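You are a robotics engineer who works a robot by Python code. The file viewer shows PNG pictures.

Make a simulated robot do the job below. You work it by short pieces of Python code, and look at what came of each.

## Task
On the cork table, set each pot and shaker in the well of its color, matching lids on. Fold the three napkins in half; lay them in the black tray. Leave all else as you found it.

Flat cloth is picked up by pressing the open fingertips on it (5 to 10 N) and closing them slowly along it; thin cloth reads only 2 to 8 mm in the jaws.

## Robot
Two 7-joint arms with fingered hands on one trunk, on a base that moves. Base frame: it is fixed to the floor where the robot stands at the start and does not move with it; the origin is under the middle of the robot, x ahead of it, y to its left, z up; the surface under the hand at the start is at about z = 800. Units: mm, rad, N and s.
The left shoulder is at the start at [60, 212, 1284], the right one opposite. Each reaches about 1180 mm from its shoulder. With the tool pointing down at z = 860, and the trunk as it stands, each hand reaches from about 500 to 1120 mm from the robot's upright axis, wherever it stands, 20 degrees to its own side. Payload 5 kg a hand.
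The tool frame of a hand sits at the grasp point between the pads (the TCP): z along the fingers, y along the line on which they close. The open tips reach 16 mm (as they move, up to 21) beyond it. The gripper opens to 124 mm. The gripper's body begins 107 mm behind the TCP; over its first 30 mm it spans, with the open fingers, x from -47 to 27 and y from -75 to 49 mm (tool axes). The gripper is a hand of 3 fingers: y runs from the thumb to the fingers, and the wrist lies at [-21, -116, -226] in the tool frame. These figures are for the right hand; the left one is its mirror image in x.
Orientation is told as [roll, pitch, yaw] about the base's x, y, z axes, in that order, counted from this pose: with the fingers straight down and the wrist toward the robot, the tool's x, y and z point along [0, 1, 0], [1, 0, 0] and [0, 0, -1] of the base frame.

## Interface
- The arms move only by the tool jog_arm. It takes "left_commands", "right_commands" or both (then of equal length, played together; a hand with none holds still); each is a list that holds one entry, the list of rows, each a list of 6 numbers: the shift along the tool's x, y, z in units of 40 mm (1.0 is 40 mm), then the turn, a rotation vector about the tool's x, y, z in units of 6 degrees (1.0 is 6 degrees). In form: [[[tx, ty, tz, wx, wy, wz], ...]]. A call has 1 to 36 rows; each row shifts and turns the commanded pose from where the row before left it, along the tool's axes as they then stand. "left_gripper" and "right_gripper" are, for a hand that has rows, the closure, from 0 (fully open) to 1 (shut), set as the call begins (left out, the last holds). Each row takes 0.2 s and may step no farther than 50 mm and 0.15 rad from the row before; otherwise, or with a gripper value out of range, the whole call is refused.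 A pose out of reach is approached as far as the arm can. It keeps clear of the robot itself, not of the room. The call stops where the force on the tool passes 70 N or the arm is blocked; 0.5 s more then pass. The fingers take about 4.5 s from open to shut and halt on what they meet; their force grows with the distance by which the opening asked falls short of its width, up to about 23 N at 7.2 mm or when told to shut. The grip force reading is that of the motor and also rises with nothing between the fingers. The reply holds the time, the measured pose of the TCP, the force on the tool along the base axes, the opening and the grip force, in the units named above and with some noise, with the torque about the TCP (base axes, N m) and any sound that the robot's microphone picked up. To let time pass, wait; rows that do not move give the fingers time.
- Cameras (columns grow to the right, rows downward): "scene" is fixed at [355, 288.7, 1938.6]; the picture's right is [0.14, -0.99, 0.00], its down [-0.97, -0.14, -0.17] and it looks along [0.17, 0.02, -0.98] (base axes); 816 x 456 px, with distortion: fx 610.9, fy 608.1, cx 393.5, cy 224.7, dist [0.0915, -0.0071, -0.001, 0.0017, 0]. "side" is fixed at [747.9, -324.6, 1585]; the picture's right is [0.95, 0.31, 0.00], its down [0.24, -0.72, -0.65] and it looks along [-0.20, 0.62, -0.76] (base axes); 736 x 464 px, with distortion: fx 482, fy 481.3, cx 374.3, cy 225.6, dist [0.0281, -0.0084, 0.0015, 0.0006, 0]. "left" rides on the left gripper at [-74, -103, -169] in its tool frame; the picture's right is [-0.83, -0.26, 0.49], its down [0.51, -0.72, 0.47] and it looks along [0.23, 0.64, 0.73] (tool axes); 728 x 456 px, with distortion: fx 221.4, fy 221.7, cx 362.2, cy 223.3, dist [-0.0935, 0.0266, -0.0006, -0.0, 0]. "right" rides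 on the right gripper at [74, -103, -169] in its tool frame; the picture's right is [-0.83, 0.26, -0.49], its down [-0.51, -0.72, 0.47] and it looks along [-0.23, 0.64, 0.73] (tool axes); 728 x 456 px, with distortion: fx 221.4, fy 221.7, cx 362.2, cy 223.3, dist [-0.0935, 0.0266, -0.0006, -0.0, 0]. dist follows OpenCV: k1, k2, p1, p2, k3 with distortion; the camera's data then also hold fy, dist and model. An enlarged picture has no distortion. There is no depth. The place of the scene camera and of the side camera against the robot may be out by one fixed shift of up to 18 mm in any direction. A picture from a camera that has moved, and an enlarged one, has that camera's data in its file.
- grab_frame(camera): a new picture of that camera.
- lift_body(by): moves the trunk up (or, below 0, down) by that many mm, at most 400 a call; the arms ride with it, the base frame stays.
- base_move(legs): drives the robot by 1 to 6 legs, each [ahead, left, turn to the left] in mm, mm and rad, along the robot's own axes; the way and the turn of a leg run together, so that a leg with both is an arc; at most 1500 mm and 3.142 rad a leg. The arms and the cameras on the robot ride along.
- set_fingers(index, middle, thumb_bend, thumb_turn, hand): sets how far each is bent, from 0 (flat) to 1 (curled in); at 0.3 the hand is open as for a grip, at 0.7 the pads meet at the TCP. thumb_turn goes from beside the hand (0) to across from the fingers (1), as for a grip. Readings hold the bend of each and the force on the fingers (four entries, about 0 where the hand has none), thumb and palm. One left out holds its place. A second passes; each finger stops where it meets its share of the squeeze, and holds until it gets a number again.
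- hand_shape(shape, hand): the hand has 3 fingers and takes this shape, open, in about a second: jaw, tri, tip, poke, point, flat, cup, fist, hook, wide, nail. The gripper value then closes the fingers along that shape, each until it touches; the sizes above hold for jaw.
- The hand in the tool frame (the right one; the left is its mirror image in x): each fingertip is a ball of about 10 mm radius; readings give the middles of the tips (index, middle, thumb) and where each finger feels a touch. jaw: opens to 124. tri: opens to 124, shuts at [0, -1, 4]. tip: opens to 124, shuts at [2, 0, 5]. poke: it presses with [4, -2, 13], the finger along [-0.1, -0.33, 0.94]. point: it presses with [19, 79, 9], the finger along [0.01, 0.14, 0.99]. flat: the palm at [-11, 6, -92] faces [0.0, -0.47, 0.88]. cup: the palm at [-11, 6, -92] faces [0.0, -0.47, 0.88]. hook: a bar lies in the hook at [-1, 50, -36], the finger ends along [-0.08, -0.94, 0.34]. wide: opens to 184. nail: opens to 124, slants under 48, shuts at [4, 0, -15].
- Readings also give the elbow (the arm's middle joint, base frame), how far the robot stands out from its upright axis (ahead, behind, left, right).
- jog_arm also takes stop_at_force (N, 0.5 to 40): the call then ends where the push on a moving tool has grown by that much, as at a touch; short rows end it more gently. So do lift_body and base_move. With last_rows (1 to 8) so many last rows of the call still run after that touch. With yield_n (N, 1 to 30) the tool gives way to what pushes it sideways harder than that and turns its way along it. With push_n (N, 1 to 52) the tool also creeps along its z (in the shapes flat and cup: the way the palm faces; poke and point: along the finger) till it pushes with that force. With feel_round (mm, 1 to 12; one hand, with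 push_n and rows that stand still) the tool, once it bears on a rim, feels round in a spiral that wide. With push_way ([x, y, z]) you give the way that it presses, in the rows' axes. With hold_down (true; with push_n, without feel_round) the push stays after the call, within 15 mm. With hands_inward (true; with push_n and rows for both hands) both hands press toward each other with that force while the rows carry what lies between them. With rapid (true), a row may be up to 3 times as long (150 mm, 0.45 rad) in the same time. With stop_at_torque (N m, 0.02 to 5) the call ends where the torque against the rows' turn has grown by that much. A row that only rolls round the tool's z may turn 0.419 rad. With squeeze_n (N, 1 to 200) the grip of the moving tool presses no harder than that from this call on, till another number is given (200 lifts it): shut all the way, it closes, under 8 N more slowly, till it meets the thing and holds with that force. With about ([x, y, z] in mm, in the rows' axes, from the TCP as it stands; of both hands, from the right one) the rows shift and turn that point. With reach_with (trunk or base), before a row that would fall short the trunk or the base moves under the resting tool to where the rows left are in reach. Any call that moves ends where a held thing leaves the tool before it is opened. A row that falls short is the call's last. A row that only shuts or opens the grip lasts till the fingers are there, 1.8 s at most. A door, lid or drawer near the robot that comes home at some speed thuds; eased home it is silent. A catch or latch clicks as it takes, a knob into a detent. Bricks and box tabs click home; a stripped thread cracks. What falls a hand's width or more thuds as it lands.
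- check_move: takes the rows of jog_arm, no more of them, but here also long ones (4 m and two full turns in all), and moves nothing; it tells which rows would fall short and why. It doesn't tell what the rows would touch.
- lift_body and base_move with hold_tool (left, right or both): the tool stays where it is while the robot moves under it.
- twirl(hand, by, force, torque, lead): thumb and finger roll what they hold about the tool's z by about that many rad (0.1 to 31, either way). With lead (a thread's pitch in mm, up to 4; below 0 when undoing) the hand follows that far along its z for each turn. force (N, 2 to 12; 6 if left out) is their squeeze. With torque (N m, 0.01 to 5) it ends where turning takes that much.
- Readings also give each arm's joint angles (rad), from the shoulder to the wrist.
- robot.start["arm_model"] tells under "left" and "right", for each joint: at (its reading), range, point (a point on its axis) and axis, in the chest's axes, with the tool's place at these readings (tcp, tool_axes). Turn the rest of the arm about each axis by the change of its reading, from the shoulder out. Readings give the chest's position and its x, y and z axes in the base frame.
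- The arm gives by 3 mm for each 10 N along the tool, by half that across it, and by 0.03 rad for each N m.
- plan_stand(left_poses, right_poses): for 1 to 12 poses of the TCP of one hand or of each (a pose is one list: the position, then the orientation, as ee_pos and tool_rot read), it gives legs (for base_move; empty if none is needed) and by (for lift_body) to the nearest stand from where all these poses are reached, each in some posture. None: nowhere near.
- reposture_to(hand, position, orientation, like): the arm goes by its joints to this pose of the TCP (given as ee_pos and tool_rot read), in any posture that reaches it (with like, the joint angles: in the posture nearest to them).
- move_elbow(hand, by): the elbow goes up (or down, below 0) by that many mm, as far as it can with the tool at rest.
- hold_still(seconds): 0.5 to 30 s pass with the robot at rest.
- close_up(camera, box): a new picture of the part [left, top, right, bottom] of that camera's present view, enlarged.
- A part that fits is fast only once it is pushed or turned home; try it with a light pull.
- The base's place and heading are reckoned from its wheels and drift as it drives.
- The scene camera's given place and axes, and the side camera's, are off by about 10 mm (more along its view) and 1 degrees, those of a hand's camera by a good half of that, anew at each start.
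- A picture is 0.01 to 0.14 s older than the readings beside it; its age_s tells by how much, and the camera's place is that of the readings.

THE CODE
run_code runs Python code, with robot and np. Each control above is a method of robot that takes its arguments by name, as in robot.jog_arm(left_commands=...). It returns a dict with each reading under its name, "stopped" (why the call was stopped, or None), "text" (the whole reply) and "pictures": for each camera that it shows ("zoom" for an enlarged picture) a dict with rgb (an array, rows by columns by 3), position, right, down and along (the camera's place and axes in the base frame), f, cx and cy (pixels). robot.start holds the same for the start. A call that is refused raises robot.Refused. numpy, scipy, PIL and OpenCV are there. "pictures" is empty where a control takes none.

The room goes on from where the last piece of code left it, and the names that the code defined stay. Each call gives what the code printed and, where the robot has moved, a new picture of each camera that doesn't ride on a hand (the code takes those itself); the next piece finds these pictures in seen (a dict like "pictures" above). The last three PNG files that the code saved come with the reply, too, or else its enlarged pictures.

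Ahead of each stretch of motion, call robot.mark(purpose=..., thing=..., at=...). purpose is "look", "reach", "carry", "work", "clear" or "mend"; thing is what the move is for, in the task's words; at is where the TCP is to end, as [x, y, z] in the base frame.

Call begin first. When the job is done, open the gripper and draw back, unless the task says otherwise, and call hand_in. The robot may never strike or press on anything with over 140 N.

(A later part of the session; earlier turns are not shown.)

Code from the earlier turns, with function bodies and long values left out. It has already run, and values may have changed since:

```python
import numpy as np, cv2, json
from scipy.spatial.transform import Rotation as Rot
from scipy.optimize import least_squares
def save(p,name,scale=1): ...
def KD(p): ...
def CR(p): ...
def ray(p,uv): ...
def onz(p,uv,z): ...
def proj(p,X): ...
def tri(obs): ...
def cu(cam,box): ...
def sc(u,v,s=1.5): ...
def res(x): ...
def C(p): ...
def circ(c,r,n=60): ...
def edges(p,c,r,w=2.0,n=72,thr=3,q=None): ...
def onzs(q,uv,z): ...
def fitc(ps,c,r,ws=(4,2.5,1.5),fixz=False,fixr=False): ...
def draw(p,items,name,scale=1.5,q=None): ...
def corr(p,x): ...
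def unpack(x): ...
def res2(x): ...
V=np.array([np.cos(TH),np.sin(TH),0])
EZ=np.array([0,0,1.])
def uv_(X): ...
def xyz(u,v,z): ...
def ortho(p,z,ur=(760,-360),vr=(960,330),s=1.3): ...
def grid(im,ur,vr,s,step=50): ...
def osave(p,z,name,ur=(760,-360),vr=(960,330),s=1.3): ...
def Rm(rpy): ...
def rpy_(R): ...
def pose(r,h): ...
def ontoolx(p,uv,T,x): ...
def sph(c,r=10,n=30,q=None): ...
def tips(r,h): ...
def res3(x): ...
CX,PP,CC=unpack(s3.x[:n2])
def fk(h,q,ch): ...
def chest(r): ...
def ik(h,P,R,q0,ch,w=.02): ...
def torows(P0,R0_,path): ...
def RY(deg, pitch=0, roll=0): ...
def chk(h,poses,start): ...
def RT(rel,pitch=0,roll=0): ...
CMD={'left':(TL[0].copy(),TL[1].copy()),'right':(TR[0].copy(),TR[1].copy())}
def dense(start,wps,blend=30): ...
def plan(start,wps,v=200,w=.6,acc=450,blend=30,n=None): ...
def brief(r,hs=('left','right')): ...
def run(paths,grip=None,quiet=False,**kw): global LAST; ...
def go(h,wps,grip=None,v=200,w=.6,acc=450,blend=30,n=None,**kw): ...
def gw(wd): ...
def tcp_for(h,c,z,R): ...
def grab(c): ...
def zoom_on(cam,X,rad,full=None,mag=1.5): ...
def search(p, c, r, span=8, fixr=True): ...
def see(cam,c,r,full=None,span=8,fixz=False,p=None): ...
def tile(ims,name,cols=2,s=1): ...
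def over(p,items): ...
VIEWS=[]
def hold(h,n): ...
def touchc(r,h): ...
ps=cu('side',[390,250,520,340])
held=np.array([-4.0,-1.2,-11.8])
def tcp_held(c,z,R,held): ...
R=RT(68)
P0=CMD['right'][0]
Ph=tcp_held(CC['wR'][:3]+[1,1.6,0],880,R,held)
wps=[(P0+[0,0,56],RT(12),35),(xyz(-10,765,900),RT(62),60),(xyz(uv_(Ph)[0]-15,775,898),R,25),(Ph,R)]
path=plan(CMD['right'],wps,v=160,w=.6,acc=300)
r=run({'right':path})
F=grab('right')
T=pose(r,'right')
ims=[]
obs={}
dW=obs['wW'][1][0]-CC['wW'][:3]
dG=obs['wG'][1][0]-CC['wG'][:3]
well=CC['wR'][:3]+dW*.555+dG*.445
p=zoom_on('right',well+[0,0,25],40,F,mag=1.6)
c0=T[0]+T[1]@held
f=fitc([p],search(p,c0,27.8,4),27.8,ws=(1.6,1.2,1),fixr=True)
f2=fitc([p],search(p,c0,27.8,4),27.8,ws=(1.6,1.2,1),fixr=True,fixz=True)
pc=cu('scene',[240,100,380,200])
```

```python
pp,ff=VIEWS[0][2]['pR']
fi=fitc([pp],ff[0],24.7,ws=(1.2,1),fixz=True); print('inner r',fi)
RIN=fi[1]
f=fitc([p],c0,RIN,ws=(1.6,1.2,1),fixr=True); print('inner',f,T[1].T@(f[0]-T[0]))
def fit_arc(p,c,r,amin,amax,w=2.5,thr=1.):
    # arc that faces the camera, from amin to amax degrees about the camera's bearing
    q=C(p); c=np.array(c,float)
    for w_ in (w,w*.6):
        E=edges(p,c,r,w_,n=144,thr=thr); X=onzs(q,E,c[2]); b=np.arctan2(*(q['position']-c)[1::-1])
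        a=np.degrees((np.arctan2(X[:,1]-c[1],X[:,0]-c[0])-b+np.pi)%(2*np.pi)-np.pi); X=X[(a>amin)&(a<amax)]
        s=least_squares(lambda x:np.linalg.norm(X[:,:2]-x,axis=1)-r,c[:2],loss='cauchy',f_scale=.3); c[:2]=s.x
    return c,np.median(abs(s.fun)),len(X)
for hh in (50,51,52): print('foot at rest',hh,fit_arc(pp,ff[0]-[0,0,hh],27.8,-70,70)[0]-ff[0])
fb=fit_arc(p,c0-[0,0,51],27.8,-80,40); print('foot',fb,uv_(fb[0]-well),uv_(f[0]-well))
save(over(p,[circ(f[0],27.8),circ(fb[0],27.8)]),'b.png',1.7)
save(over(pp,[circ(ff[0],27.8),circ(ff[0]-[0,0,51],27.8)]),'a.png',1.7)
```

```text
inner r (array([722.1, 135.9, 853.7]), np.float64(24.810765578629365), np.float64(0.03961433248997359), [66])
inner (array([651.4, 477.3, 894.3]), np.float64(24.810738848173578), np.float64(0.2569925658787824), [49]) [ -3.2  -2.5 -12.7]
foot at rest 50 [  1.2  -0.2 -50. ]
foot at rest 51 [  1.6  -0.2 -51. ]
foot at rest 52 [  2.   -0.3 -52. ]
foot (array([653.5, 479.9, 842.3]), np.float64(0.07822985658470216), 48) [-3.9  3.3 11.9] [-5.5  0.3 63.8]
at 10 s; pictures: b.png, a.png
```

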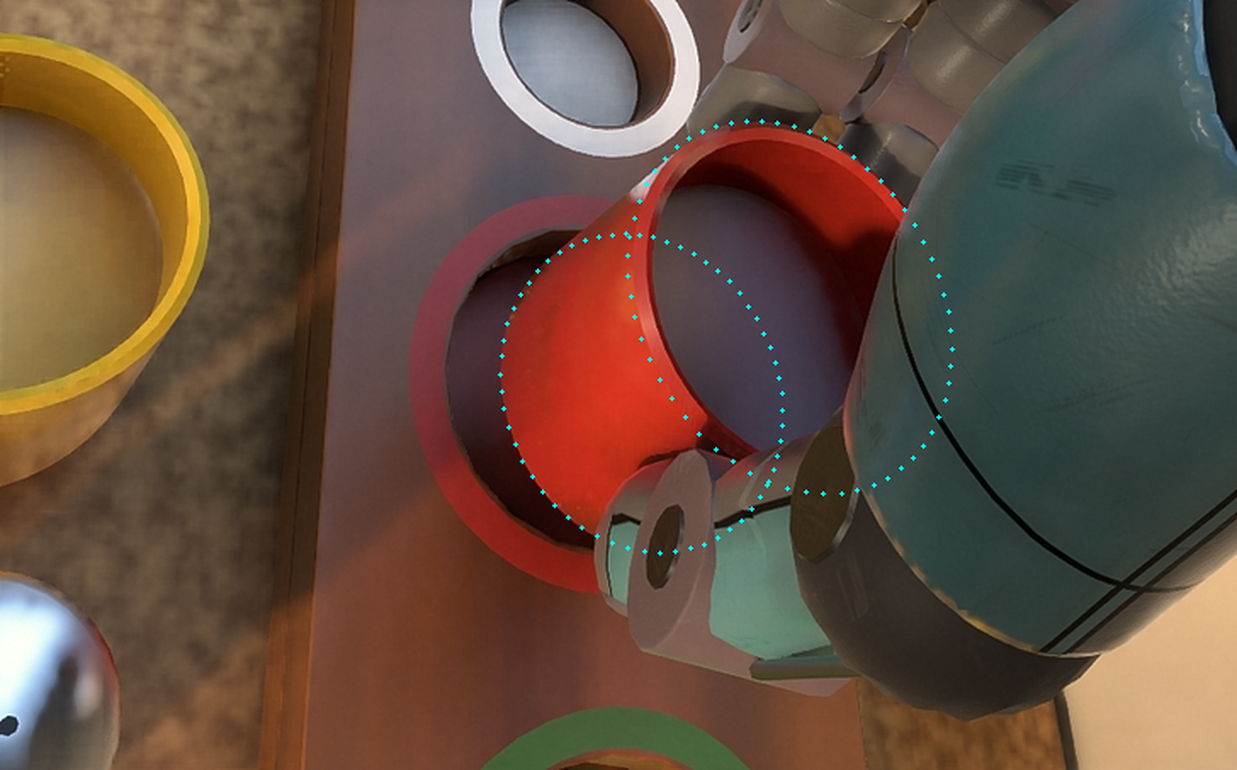

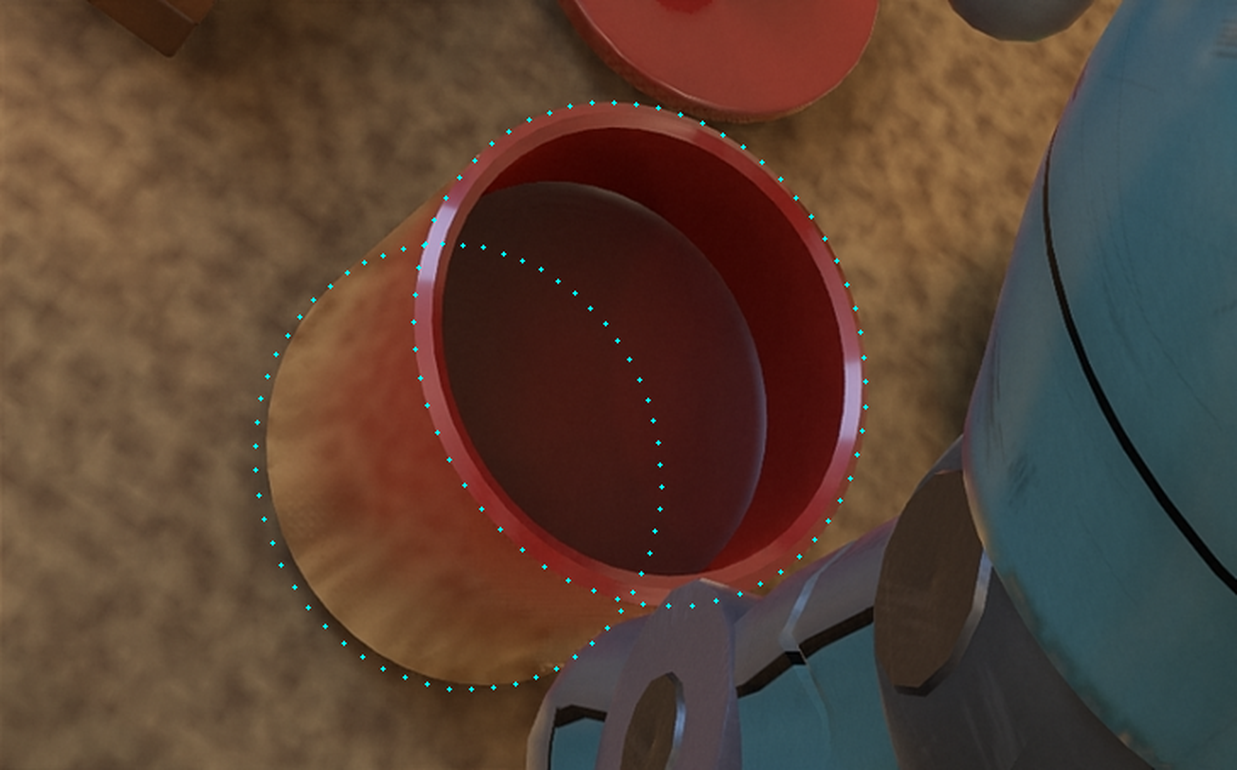

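```python
R=CMD['right'][1]; P=CMD['right'][0]+xyz(4.7,-1.6,0)
path=[(np.r_[CMD['right'][0][:2]*.4+P[:2]*.6,878.5],R),(np.r_[P[:2],876],R)]+[(np.r_[P[:2],z_],R) for z_ in (872,868,864,860,857,854.5,852.5,850.5,849)]
r=run({'right':path},stop_at_force=4)
print(r['right_touch'],r['right_torque'])
F=grab('right'); p=zoom_on('right',well+[0,0,15],40,F,mag=1.6); save(p,'a.png',1.5)
```

```text
t 12.2 stopped: stopped in row 11 (right hand): the force on the tool changed by as much as was asked; the commanded pose now lies on the row's line, as far along as the tool got []
  right uvz [191.1 783.3 855.9] err [0.5 0.2 6.9] [0.0, -0.004, -0.003] F [0.1, 0.1, 0.6] w 44.8 gf 11.6 [7.9, 3.3, 0.0, 0.0, 11.3, 0.1] elbow [-211.9  424.8 1127. ] q [1.604, -0.318, -1.485, 0.874, 1.468, -0.911, -0.508]
[[6.4, 25.8, 4.1], [-13.0, 24.8, 4.0], [0.3, -28.3, 3.8]] [0.07, 0.01, -0.02]
at 12 s; pictures: scene, side, a.png
```

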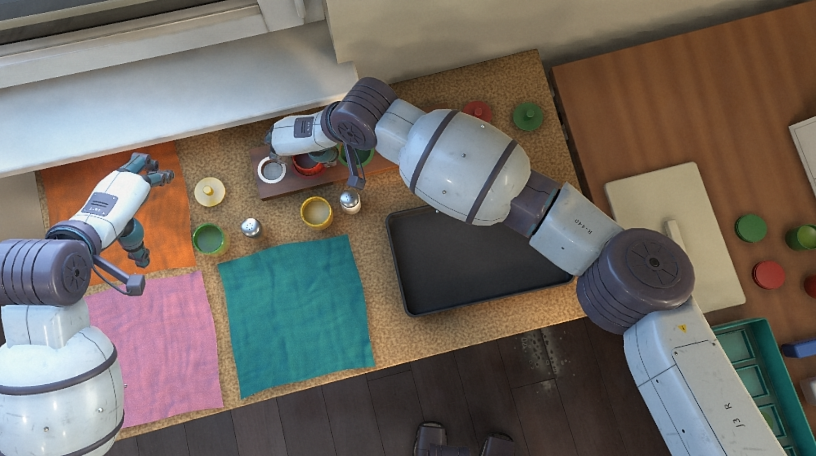

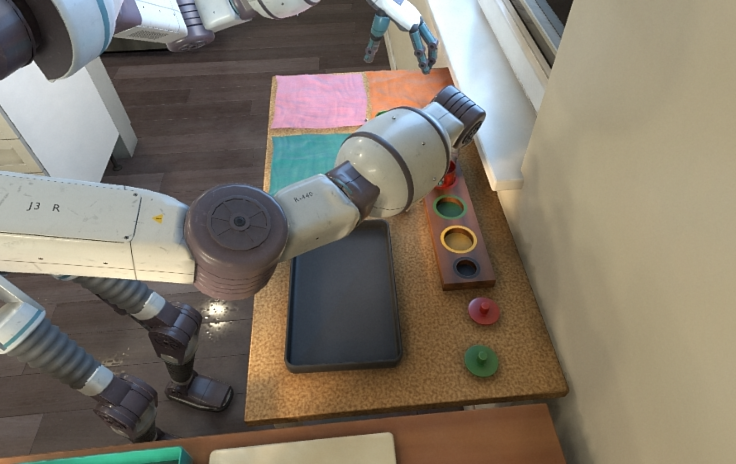

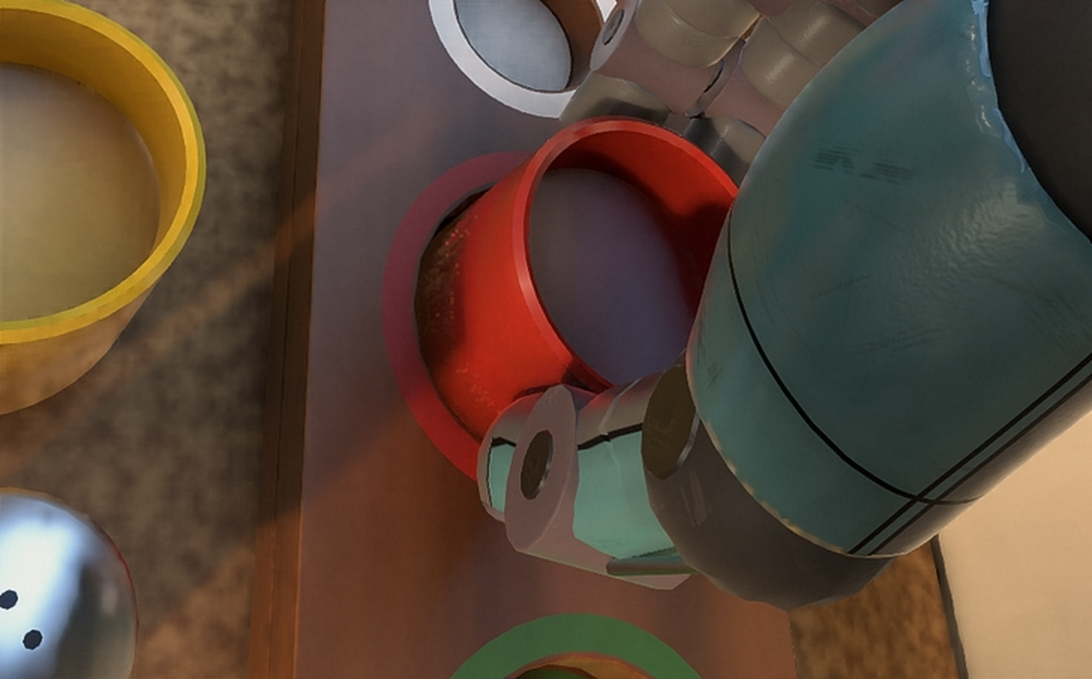

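```python
h='right'
robot.mark(purpose='clear',thing='red pot',at=[float(a) for a in CMD[h][0]+[0,0,45]])
r=run({h:hold(h,1)},grip=gw(66))
R=RT(8); P0=CMD[h][0]; Pg=tcp_for(h,CC['lR'][:3]+[1,1.5,0],862,R)
robot.mark(purpose='reach',thing='red lid',at=[float(Pg[0]),float(Pg[1]),830.])
wps=[(P0+[0,0,50],CMD[h][1],22),(xyz(10,780,905),RT(60),60),(Pg+[0,0,35],RT(12),35),(Pg,R)]
r=go(h,wps,v=220,w=.68,acc=450)
F=grab(h); obs={}; ims=[]
for n in ['lR','wK','wY']:
    p,f=see(h,CC[n][:3]+[1,1.5,0],CC[n][3],F,span=4); print(n,f,'diff',f[0]-CC[n][:3]); ims.append(over(p,[circ(f[0],f[1]),circ(f[0]+[0,0,16.5],7.5,24)])); obs[n]=(p,f)
VIEWS.append((h,r,obs))
p=cu('side',[410,140,490,205]);p['cam']='side'; ims.append(p['rgb'])
tile(ims,'a.png')
```

```text
t 13.7 stopped: None []
  right uvz [191.2 783.3 855.5] err [ 0.   0.1 -0.4] [-0.002, -0.005, -0.003] F [-0.4, -0.1, 0.0] w 66.9 gf 0.2 [0.0, 0.0, 0.1, 0.1, 0.1, 0.0] elbow [-211.9  424.8 1127. ] q [1.604, -0.319, -1.487, 0.874, 1.468, -0.911, -0.508]
t 17.2 stopped: None []
  right uvz [-148.   800.7  861.6] err [-0.7 -0.6 -0.4] [0.002, 0.0, -0.0] F [-0.1, 0.0, 0.2] w 66.9 gf 0.0 [0.0, 0.0, 0.0, 0.0, 0.0, 0.1] elbow [-470.5  353.5 1140. ] q [1.656, 0.246, -1.546, 1.421, 0.827, -0.979, 0.803]
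lR (array([797.6, 177.1, 810.9]), np.float64(28.562947839920163), np.float64(0.1503950602815074), [65]) diff [ 1.4  3.  -2.3]
wK (array([748.9, 249.9, 829.8]), np.float64(26.160822364033034), np.float64(0.04830475182544802), [72]) diff [ 0.2  2.9 -0.8]
wY (array([721. , 315.8, 829.2]), np.float64(36.10872977237171), np.float64(0.04899127103306), [72]) diff [ 0.2  3.1 -1.4]
at 17 s; pictures: scene, side, a.png
```

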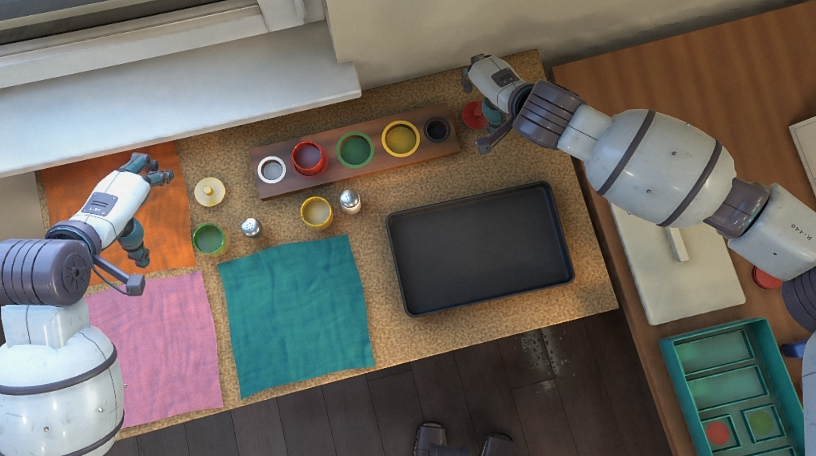

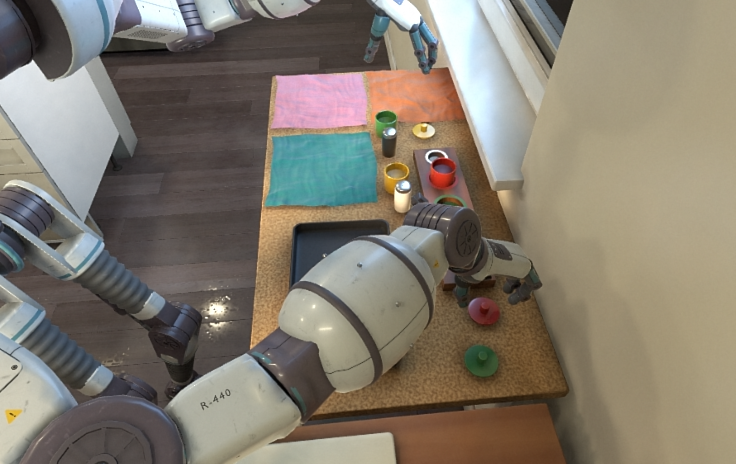

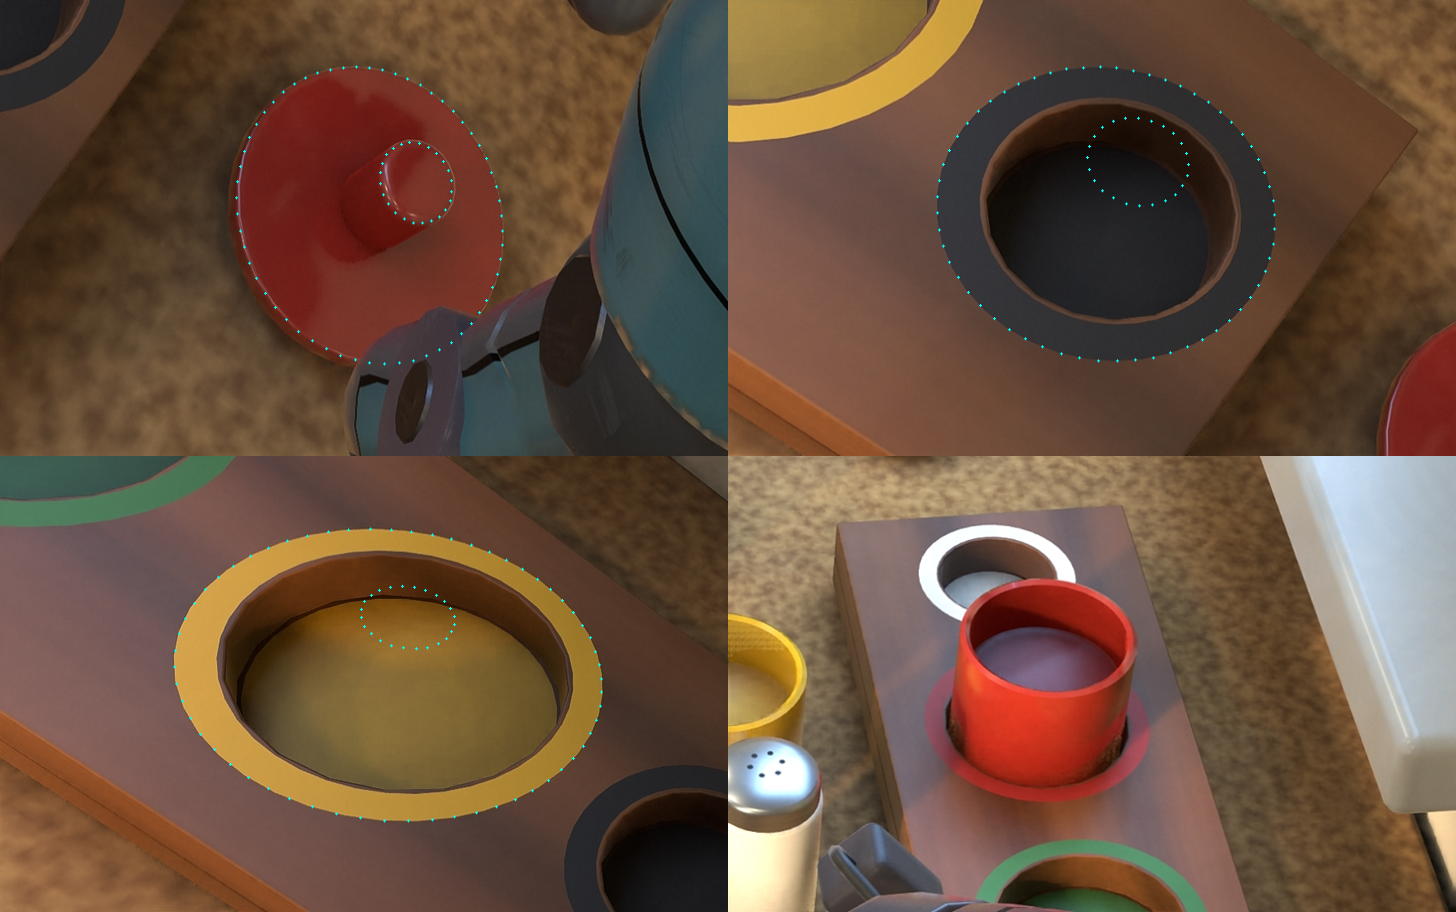

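```python
c=CC['lR'][:3]+[.7,2.9,-.9]; R=CMD[h][1]; err=pose(r,h)[0]-CMD[h][0]
P=tcp_for(h,c,c[2]+16.2,R)-err*.5
r=go(h,[(np.r_[P[:2],848],R),(P,R)],v=70,acc=200,blend=10,grip=gw(26))
r=run({h:hold(h,1)},grip=1,squeeze_n=10)
print(r[h+'_fingertips'],r[h+'_touch'])
T=pose(r,h);F=grab(h)
p,f=see(h,c,28.5,F,span=3); print(f,'tool',T[1].T@(f[0]-T[0]))
ps=cu('side',[420,260,540,340]);ps['cam']='side'
tile([over(p,[circ(f[0],f[1])]),ps['rgb']],'a.png')
```

```text
t 18.6 stopped: None []
  right uvz [-145.8  801.5  828. ] err [-0.9  0.1 -0.7] [0.001, -0.001, -0.0] F [-0.3, 0.1, 0.2] w 26.2 gf 0.0 [0.0, 0.1, 0.0, 0.0, 0.0, 0.0] elbow [-461.   351.  1119.9] q [1.614, 0.232, -1.553, 1.382, 0.791, -0.944, 0.799]
t 20.3 stopped: None []
  right uvz [-146.   801.4  828.4] err [-0.9 -0.1 -0.3] [0.002, 0.0, -0.0] F [-0.3, -0.2, 0.7] w 5.3 gf 7.3 [3.4, 1.1, 0.1, 0.0, 5.0, 0.1] elbow [-461.9  350.7 1120.9] q [1.614, 0.232, -1.553, 1.384, 0.791, -0.946, 0.799]
[[9.4, 10.0, 4.3], [-15.1, 9.8, 5.2], [0.0, -16.2, 3.0]] [[2.9, 4.9, 5.0], [-8.7, 4.7, 5.3], [-1.7, -7.2, 4.2]]
(array([793.6, 176.4, 812.9]), np.float64(28.49998084259093), np.float64(0.10816463547568489), [51]) tool [-3.3 -2.7 15.4]
at 20 s; pictures: scene, side, a.png
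```

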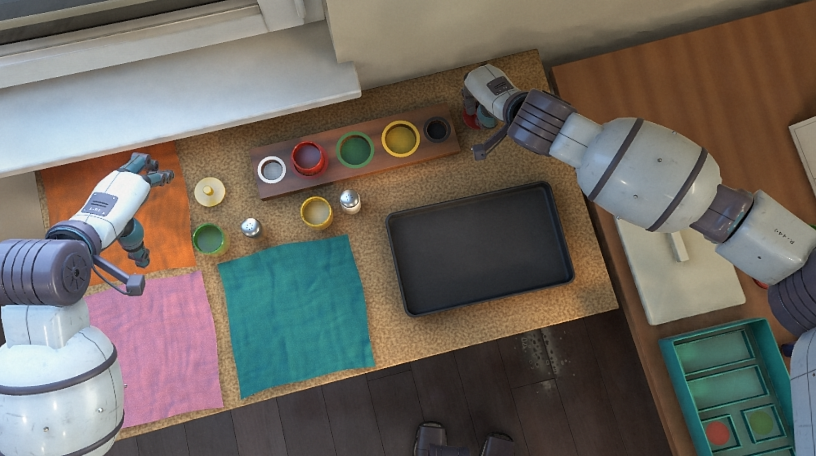

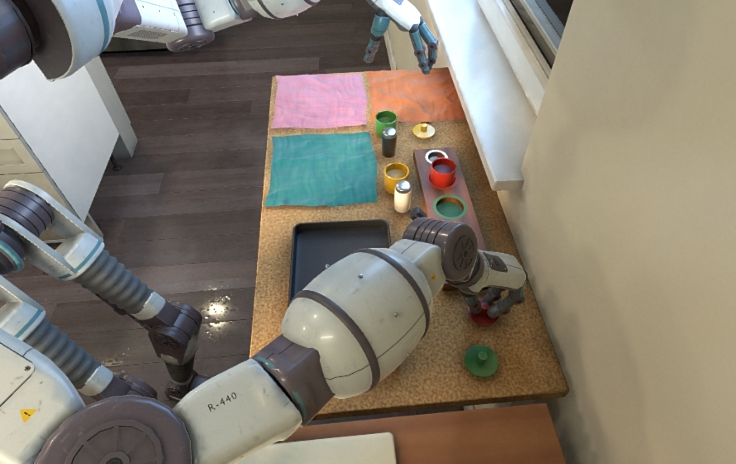

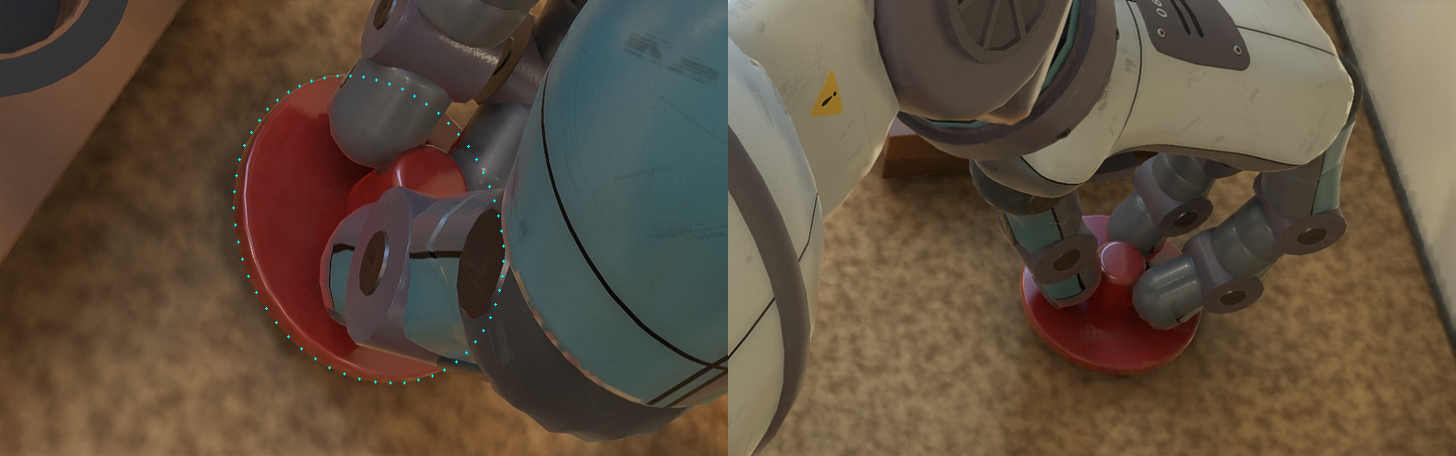

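```python
print(touchc(r,h))
R=RT(68); P0=CMD[h][0]; Ph=xyz(191.2,783.3,903)-R@[.5,.8,0]
wps=[(P0+[0,0,70],RT(12),35),(xyz(10,775,916),RT(60),60),(Ph+[0,0,13]-V*4,R,14),(Ph,R)]
robot.mark(purpose='carry',thing='red lid',at=[float(Ph[0]),float(Ph[1]),888.])
r=go(h,wps,v=200,w=.66,acc=400)
T=pose(r,h);F=grab(h); obs={}; ims=[]
print(touchc(r,h))
for n in ['wW','wG']:
    p,f=see(h,CC[n][:3]+[-2,5,0],CC[n][3],F,span=4); print(n,f,'diff',f[0]-CC[n][:3]); obs[n]=(p,f)
well=CC['wR'][:3]+(obs['wW'][1][0]-CC['wW'][:3])*.555+(obs['wG'][1][0]-CC['wG'][:3])*.445
VIEWS.append((h,r,obs))
p=zoom_on(h,well+[0,0,45],36,F,mag=1.5)
lid=T[0]+T[1]@np.r_[touchc(r,h)[0]+[-.9,0],16]
print('lid-well',uv_(lid-well))
save(over(p,[circ(lid,28.5),circ(well+[0,0,37],27.8),circ(well+[0,0,37],24.8)]),'a.png',1.7); save(p,'b.png',1.7)
```

```text
(array([-2.8,  0.2]), np.float64(7.434917189418472))
t 24.0 stopped: None []
  right uvz [190.3 783.2 902.1] err [-0.2 -0.1 -0.9] [0.0, 0.0, -0.001] F [-0.1, 0.0, -0.5] w 4.2 gf 7.2 [2.3, 6.7, 0.0, 0.0, 6.7, 0.0] elbow [-224.9  434.5 1159.1] q [1.681, -0.3, -1.504, 0.93, 1.527, -0.929, -0.457]
(array([-5.3,  0.6]), np.float64(8.368961686824823))
wW (array([621.1, 547.9, 830. ]), np.float64(26.295828994370584), np.float64(0.04193327768754074), [72]) diff [-2.1  5.5 -0.5]
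wG (array([684. , 399.8, 831.3]), np.float64(36.074344593830546), np.float64(0.048251700371565676), [72]) diff [-1.9  5.   0.8]
lid-well [ 0.1  2.9 55.5]
at 24 s; pictures: scene, side, a.png, b.png
```

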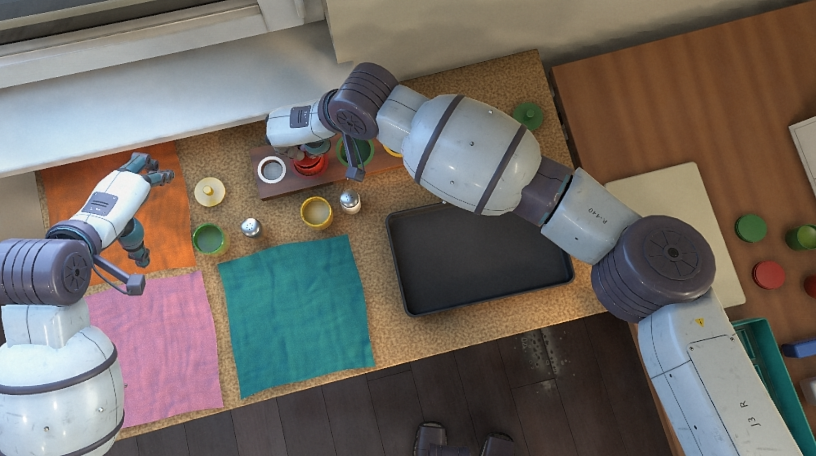

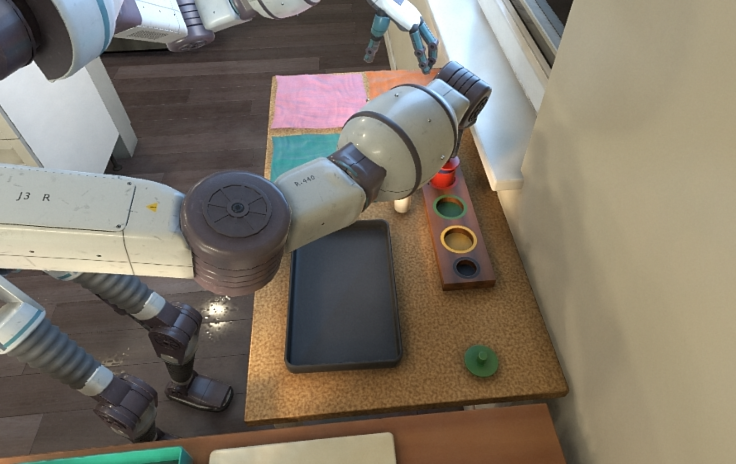

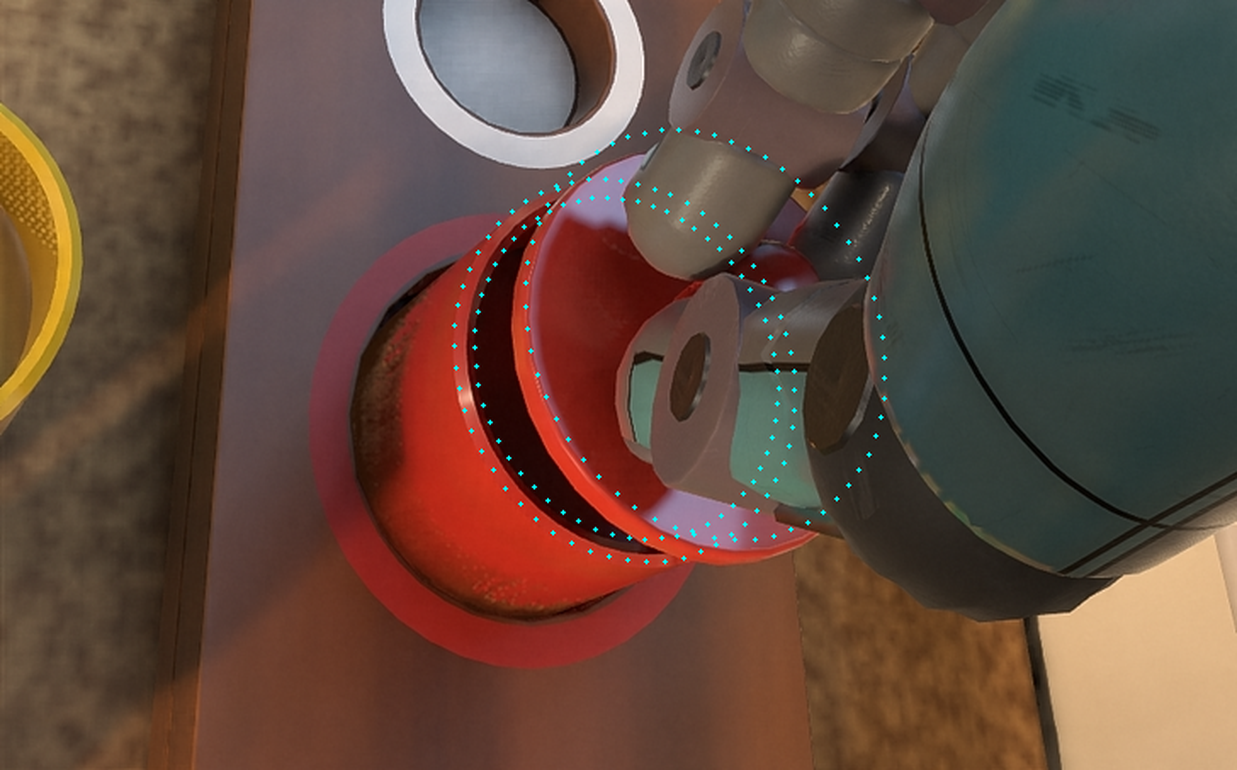

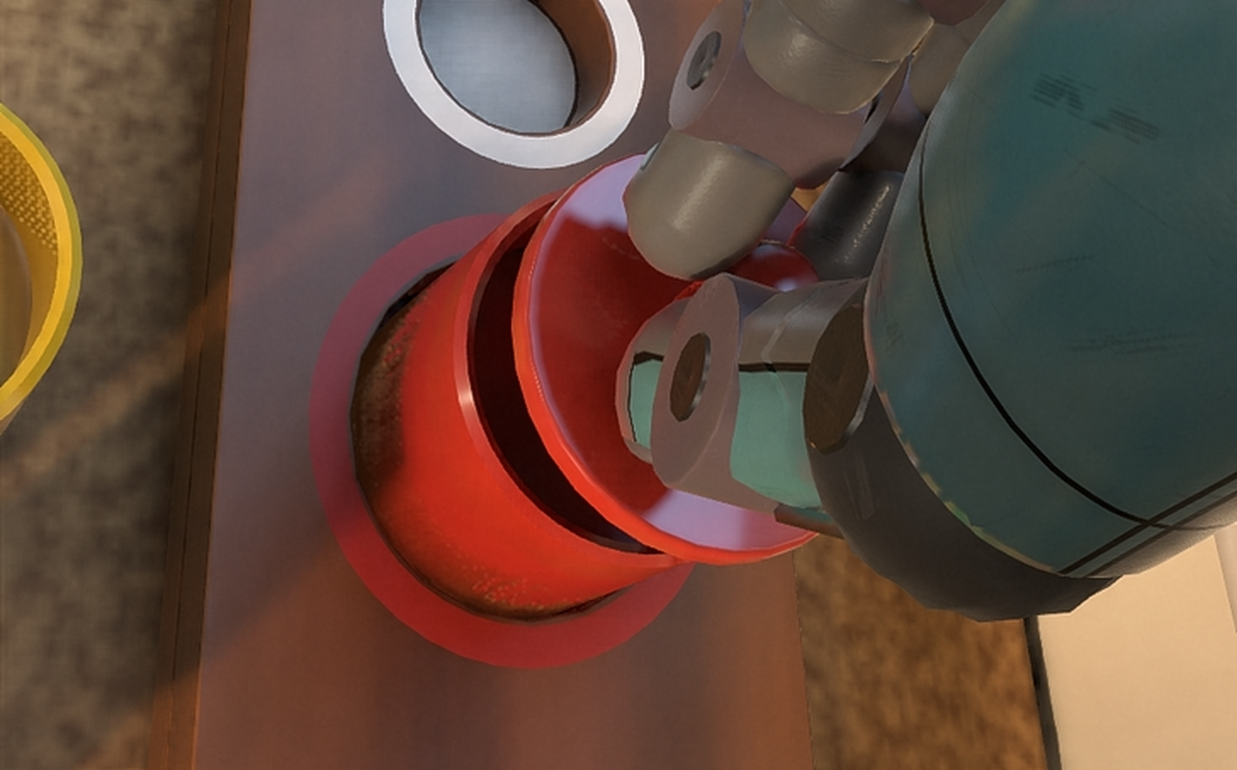

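```python
print(r[h+'_touch'],r[h+'_fingertips'])
pot=fitc([p],well+[-.6,0,37],24.8,ws=(1.5,1.2,1),fixr=True,fixz=True); print('pot',pot,uv_(pot[0]-well))
def fit_tilt(obs,c,r,prior=None):
    def basis(x):
        n=np.array([x[3],x[4],1.]); return n/np.linalg.norm(n)
    def f(x):
        n=basis(x); out=[]
        for p,E,dz in obs:
            q=C(p); c0=x[:3]+n*dz
            for e in E:
                o,d=ray(q,e); X=o+d*((c0-o)@n)/(d@n); out.append((np.linalg.norm(X-c0)-r)/.2)
        out+=[x[3]/.2,x[4]/.2,(x[2]-c[2])/3]
        if prior is not None: out+=list((x[:3]+n*prior[1]-prior[0])[:2]/1.5)
        return out
    s=least_squares(f,np.r_[c,0,0],loss='soft_l1'); return s.x[:3],basis(s.x),np.median(abs(s.fun))*.2
top=[sc(*a,1.7) for a in [(640,155),(600,172),(566,200),(541,240),(527,295),(530,365),(546,415),(576,466),(620,510),(670,540),(720,552),(770,546),(795,535)]]
low=[sc(*a,1.7) for a in [(514,290),(512,330),(521,390),(546,446),(585,498),(635,538),(690,561),(745,563),(790,551)]]
c_,n_,e_=fit_tilt([(p,top,0),(p,low,-3.2)],lid,28.5); print(uv_(c_-pot[0]),np.degrees(uv_(n_))[:2],e_,T[1].T@(c_-T[0]))
pc=cu('scene',[260,120,360,190]);pc['cam']='scene'; ps=cu('side',[400,130,490,200]);ps['cam']='side'
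save(pc,'a.png',1.5);save(ps,'b.png',1.5)
```

```text
[[2.2, 4.4, 3.6], [-11.4, 6.3, 4.2], [-3.2, -7.5, 3.8]] [[8.6, 6.8, 5.1], [-15.7, 11.3, 4.7], [0.6, -14.6, 2.1]]
pot (array([648. , 481.2, 867.6]), np.float64(24.80017396533359), np.float64(0.21322570364265303), [38]) [-0.5 -1.4 37. ]
[-1.2  5.5 15.4] [ 3.1 -0.3] 0.2063658125280805 [-8.  -0.6 19.1]
at 24 s; pictures: a.png, b.png
```

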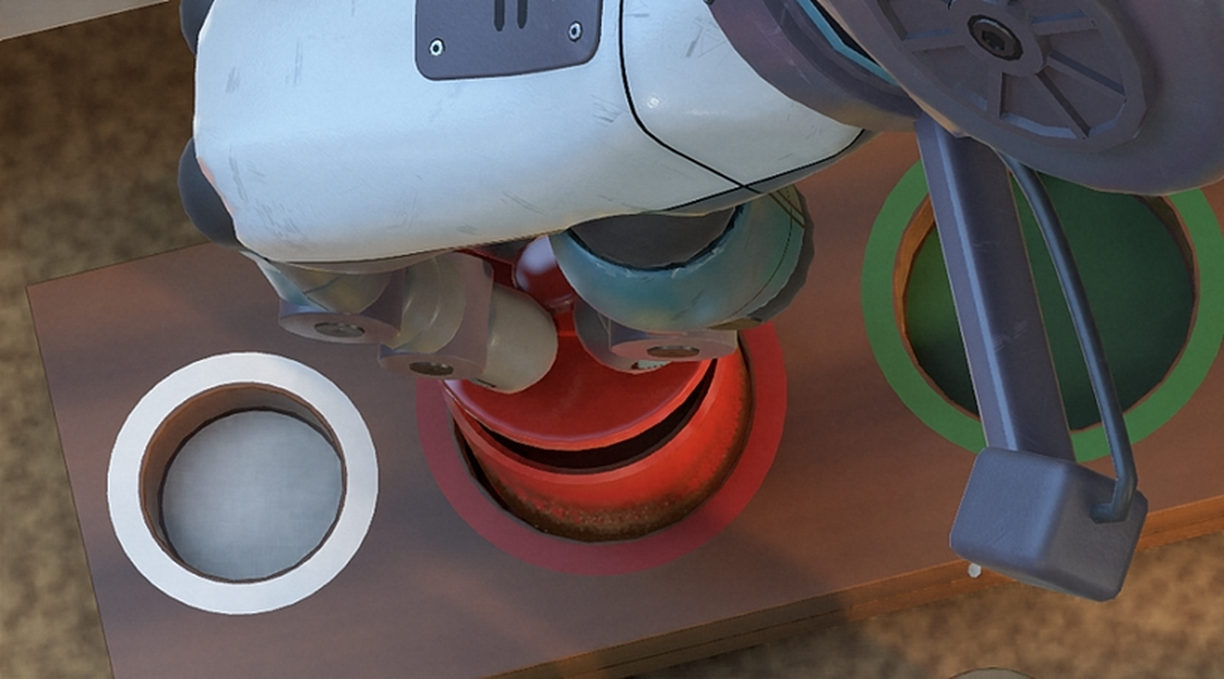

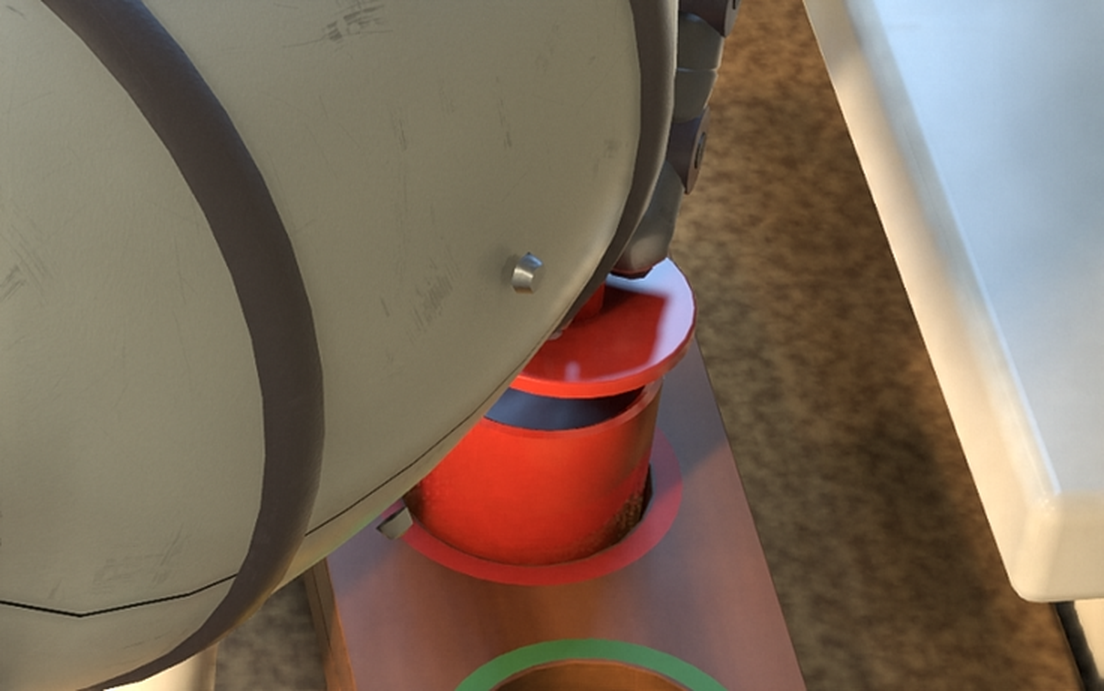

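```python
dd=well-CC['wR'][:3]
def shifted(p,d): q=dict(p); q['position']=np.array(p['position'])-d; return q
ph=shifted(p,dd)
t1=[sc(*a) for a in [(449,391),(470,414),(500,431),(545,441),(590,440),(630,429),(670,406),(700,372)]]
l1=[sc(*a) for a in [(480,429),(520,445),(560,450),(600,448),(640,436),(680,409),(708,370)]]
t2=[sc(*a) for a in [(669,259),(686,281),(695,309),(688,335),(668,357),(635,373),(590,382),(545,380),(518,375)]]
l2=[sc(*a) for a in [(693,335),(680,361),(650,381),(610,395),(570,397),(530,393)]]
c_,n_,e_=fit_tilt([(ph,top,0),(ph,low,-3.2),(pc,t1,0),(pc,l1,-3.2),(ps,t2,0),(ps,l2,-3.2)],lid-dd,28.5)
print(uv_(c_-(pot[0]-dd)),np.degrees(uv_(n_))[:2],e_,T[1].T@(c_+dd-T[0]))
def tcirc(c,n,r,k=60):
    e=np.cross(n,[1,0,0]);e/=np.linalg.norm(e);f=np.cross(n,e);t=np.linspace(0,2*np.pi,k,endpoint=False);return c+r*(np.outer(np.cos(t),e)+np.outer(np.sin(t),f))
it=[tcirc(c_,n_,28.5),circ(pot[0]-dd,24.8)]
tile([over(x,it) for x in (ph,pc,ps)],'a.png')
```

```text
[-1.5  4.7 16.6] [3.1 0.2] 0.2389913740005376 [-7.4 -1.2 17.8]
at 24 s; pictures: a.png
```

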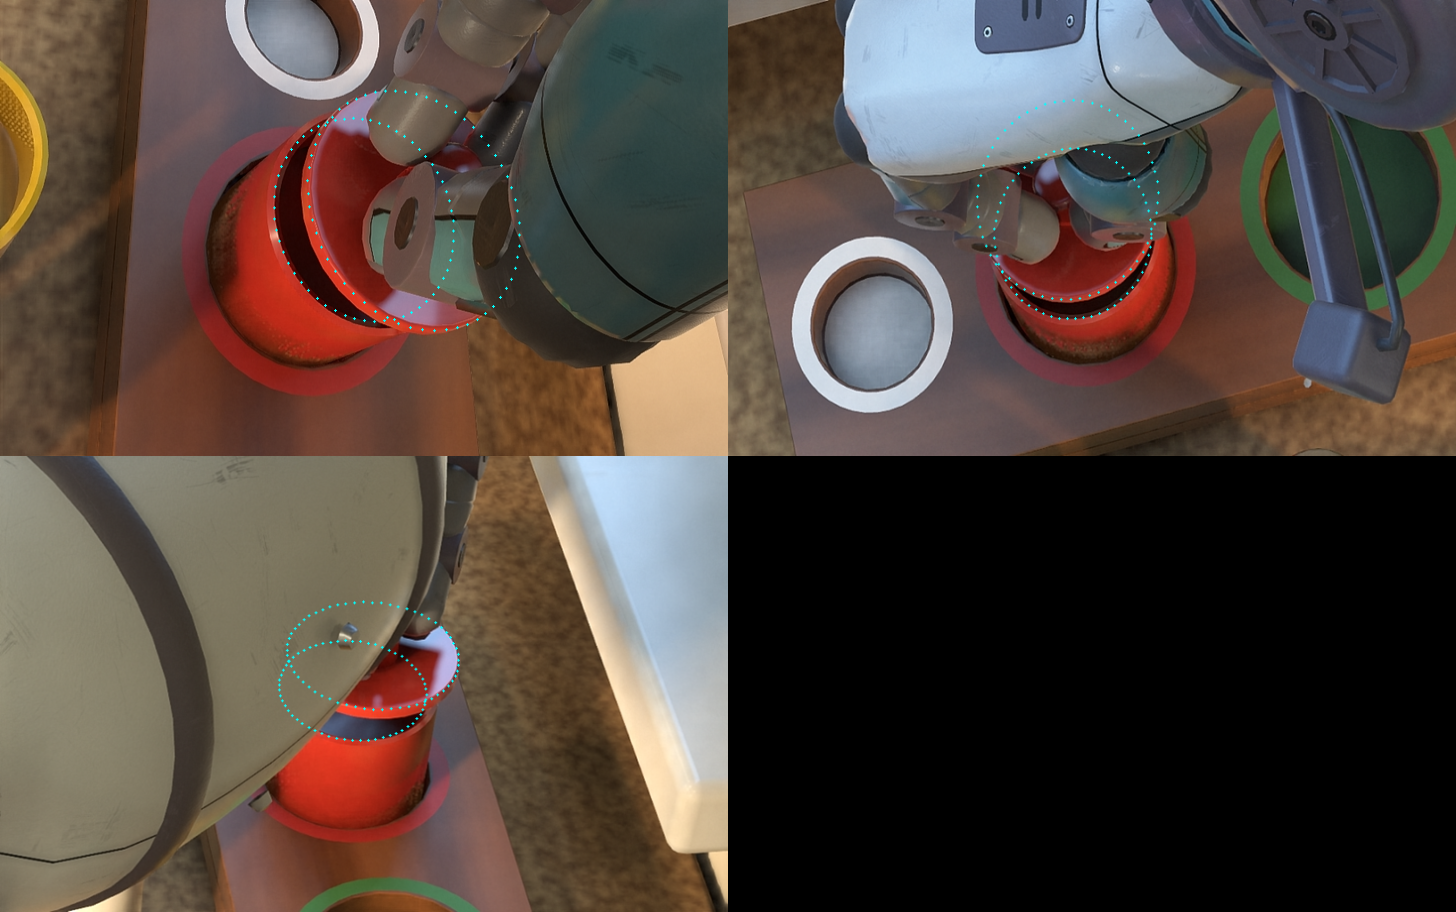

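```python
def level_path(h,c,n,shift,dz,pre=2):
    P0,R_=CMD[h]; ax=np.cross(n,EZ); Q=Rot.from_rotvec(ax)
    def at(f,z_):
        q=Rot.from_rotvec(ax*f).as_matrix(); return (c+q@(P0-c)+shift*f-EZ*z_,q@R_)
    return [at(.55,dz[0]),at(1,dz[1])]+[at(1,z_) for z_ in dz[2:]]
sh=(pot[0]-dd-c_)*[1,1,0]
path=level_path(h,c_+dd,n_,sh,[.5,2,4.5,7,9.5,11.5,13.5,15.5,17,18.5])
z0=pose(r,h)[0][2]
r=run({h:path},stop_at_force=5)
print('down',z0-pose(r,h)[0][2],r[h+'_touch'],r[h+'_torque'])
F=grab(h);p=zoom_on(h,well+[0,0,40],36,F,mag=1.5)
pc=cu('scene',[260,120,360,190]);pc['cam']='scene'; ps=cu('side',[400,130,490,200]);ps['cam']='side'
pw=pot[0]-dd
tile([over(x,[circ(pw+[0,0,3.5],28.5)]) for x in (shifted(p,dd),pc,ps)]+[p['rgb']],'a.png')
```

```text
t 26.5 stopped: stopped in row 10 (right hand): the force on the tool changed by as much as was asked; the commanded pose now lies on the row's line, as far along as the tool got []
  right uvz [191.4 778.2 889.1] err [-0.7  0.3  4.4] [0.001, -0.005, -0.002] F [-0.1, 0.1, 0.2] w 4.9 gf 8.8 [4.4, 9.9, 0.0, 0.0, 8.8, 0.1] elbow [-236.9  429.6 1140.1] q [1.641, -0.271, -1.489, 0.963, 1.522, -0.887, -0.473]
down 13.0 [[2.8, 3.3, 3.3], [-11.3, 6.1, 4.9], [-3.0, -7.7, 3.4]] [-0.02, -0.01, 0.0]
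at 26 s; pictures: scene, side, a.png
```

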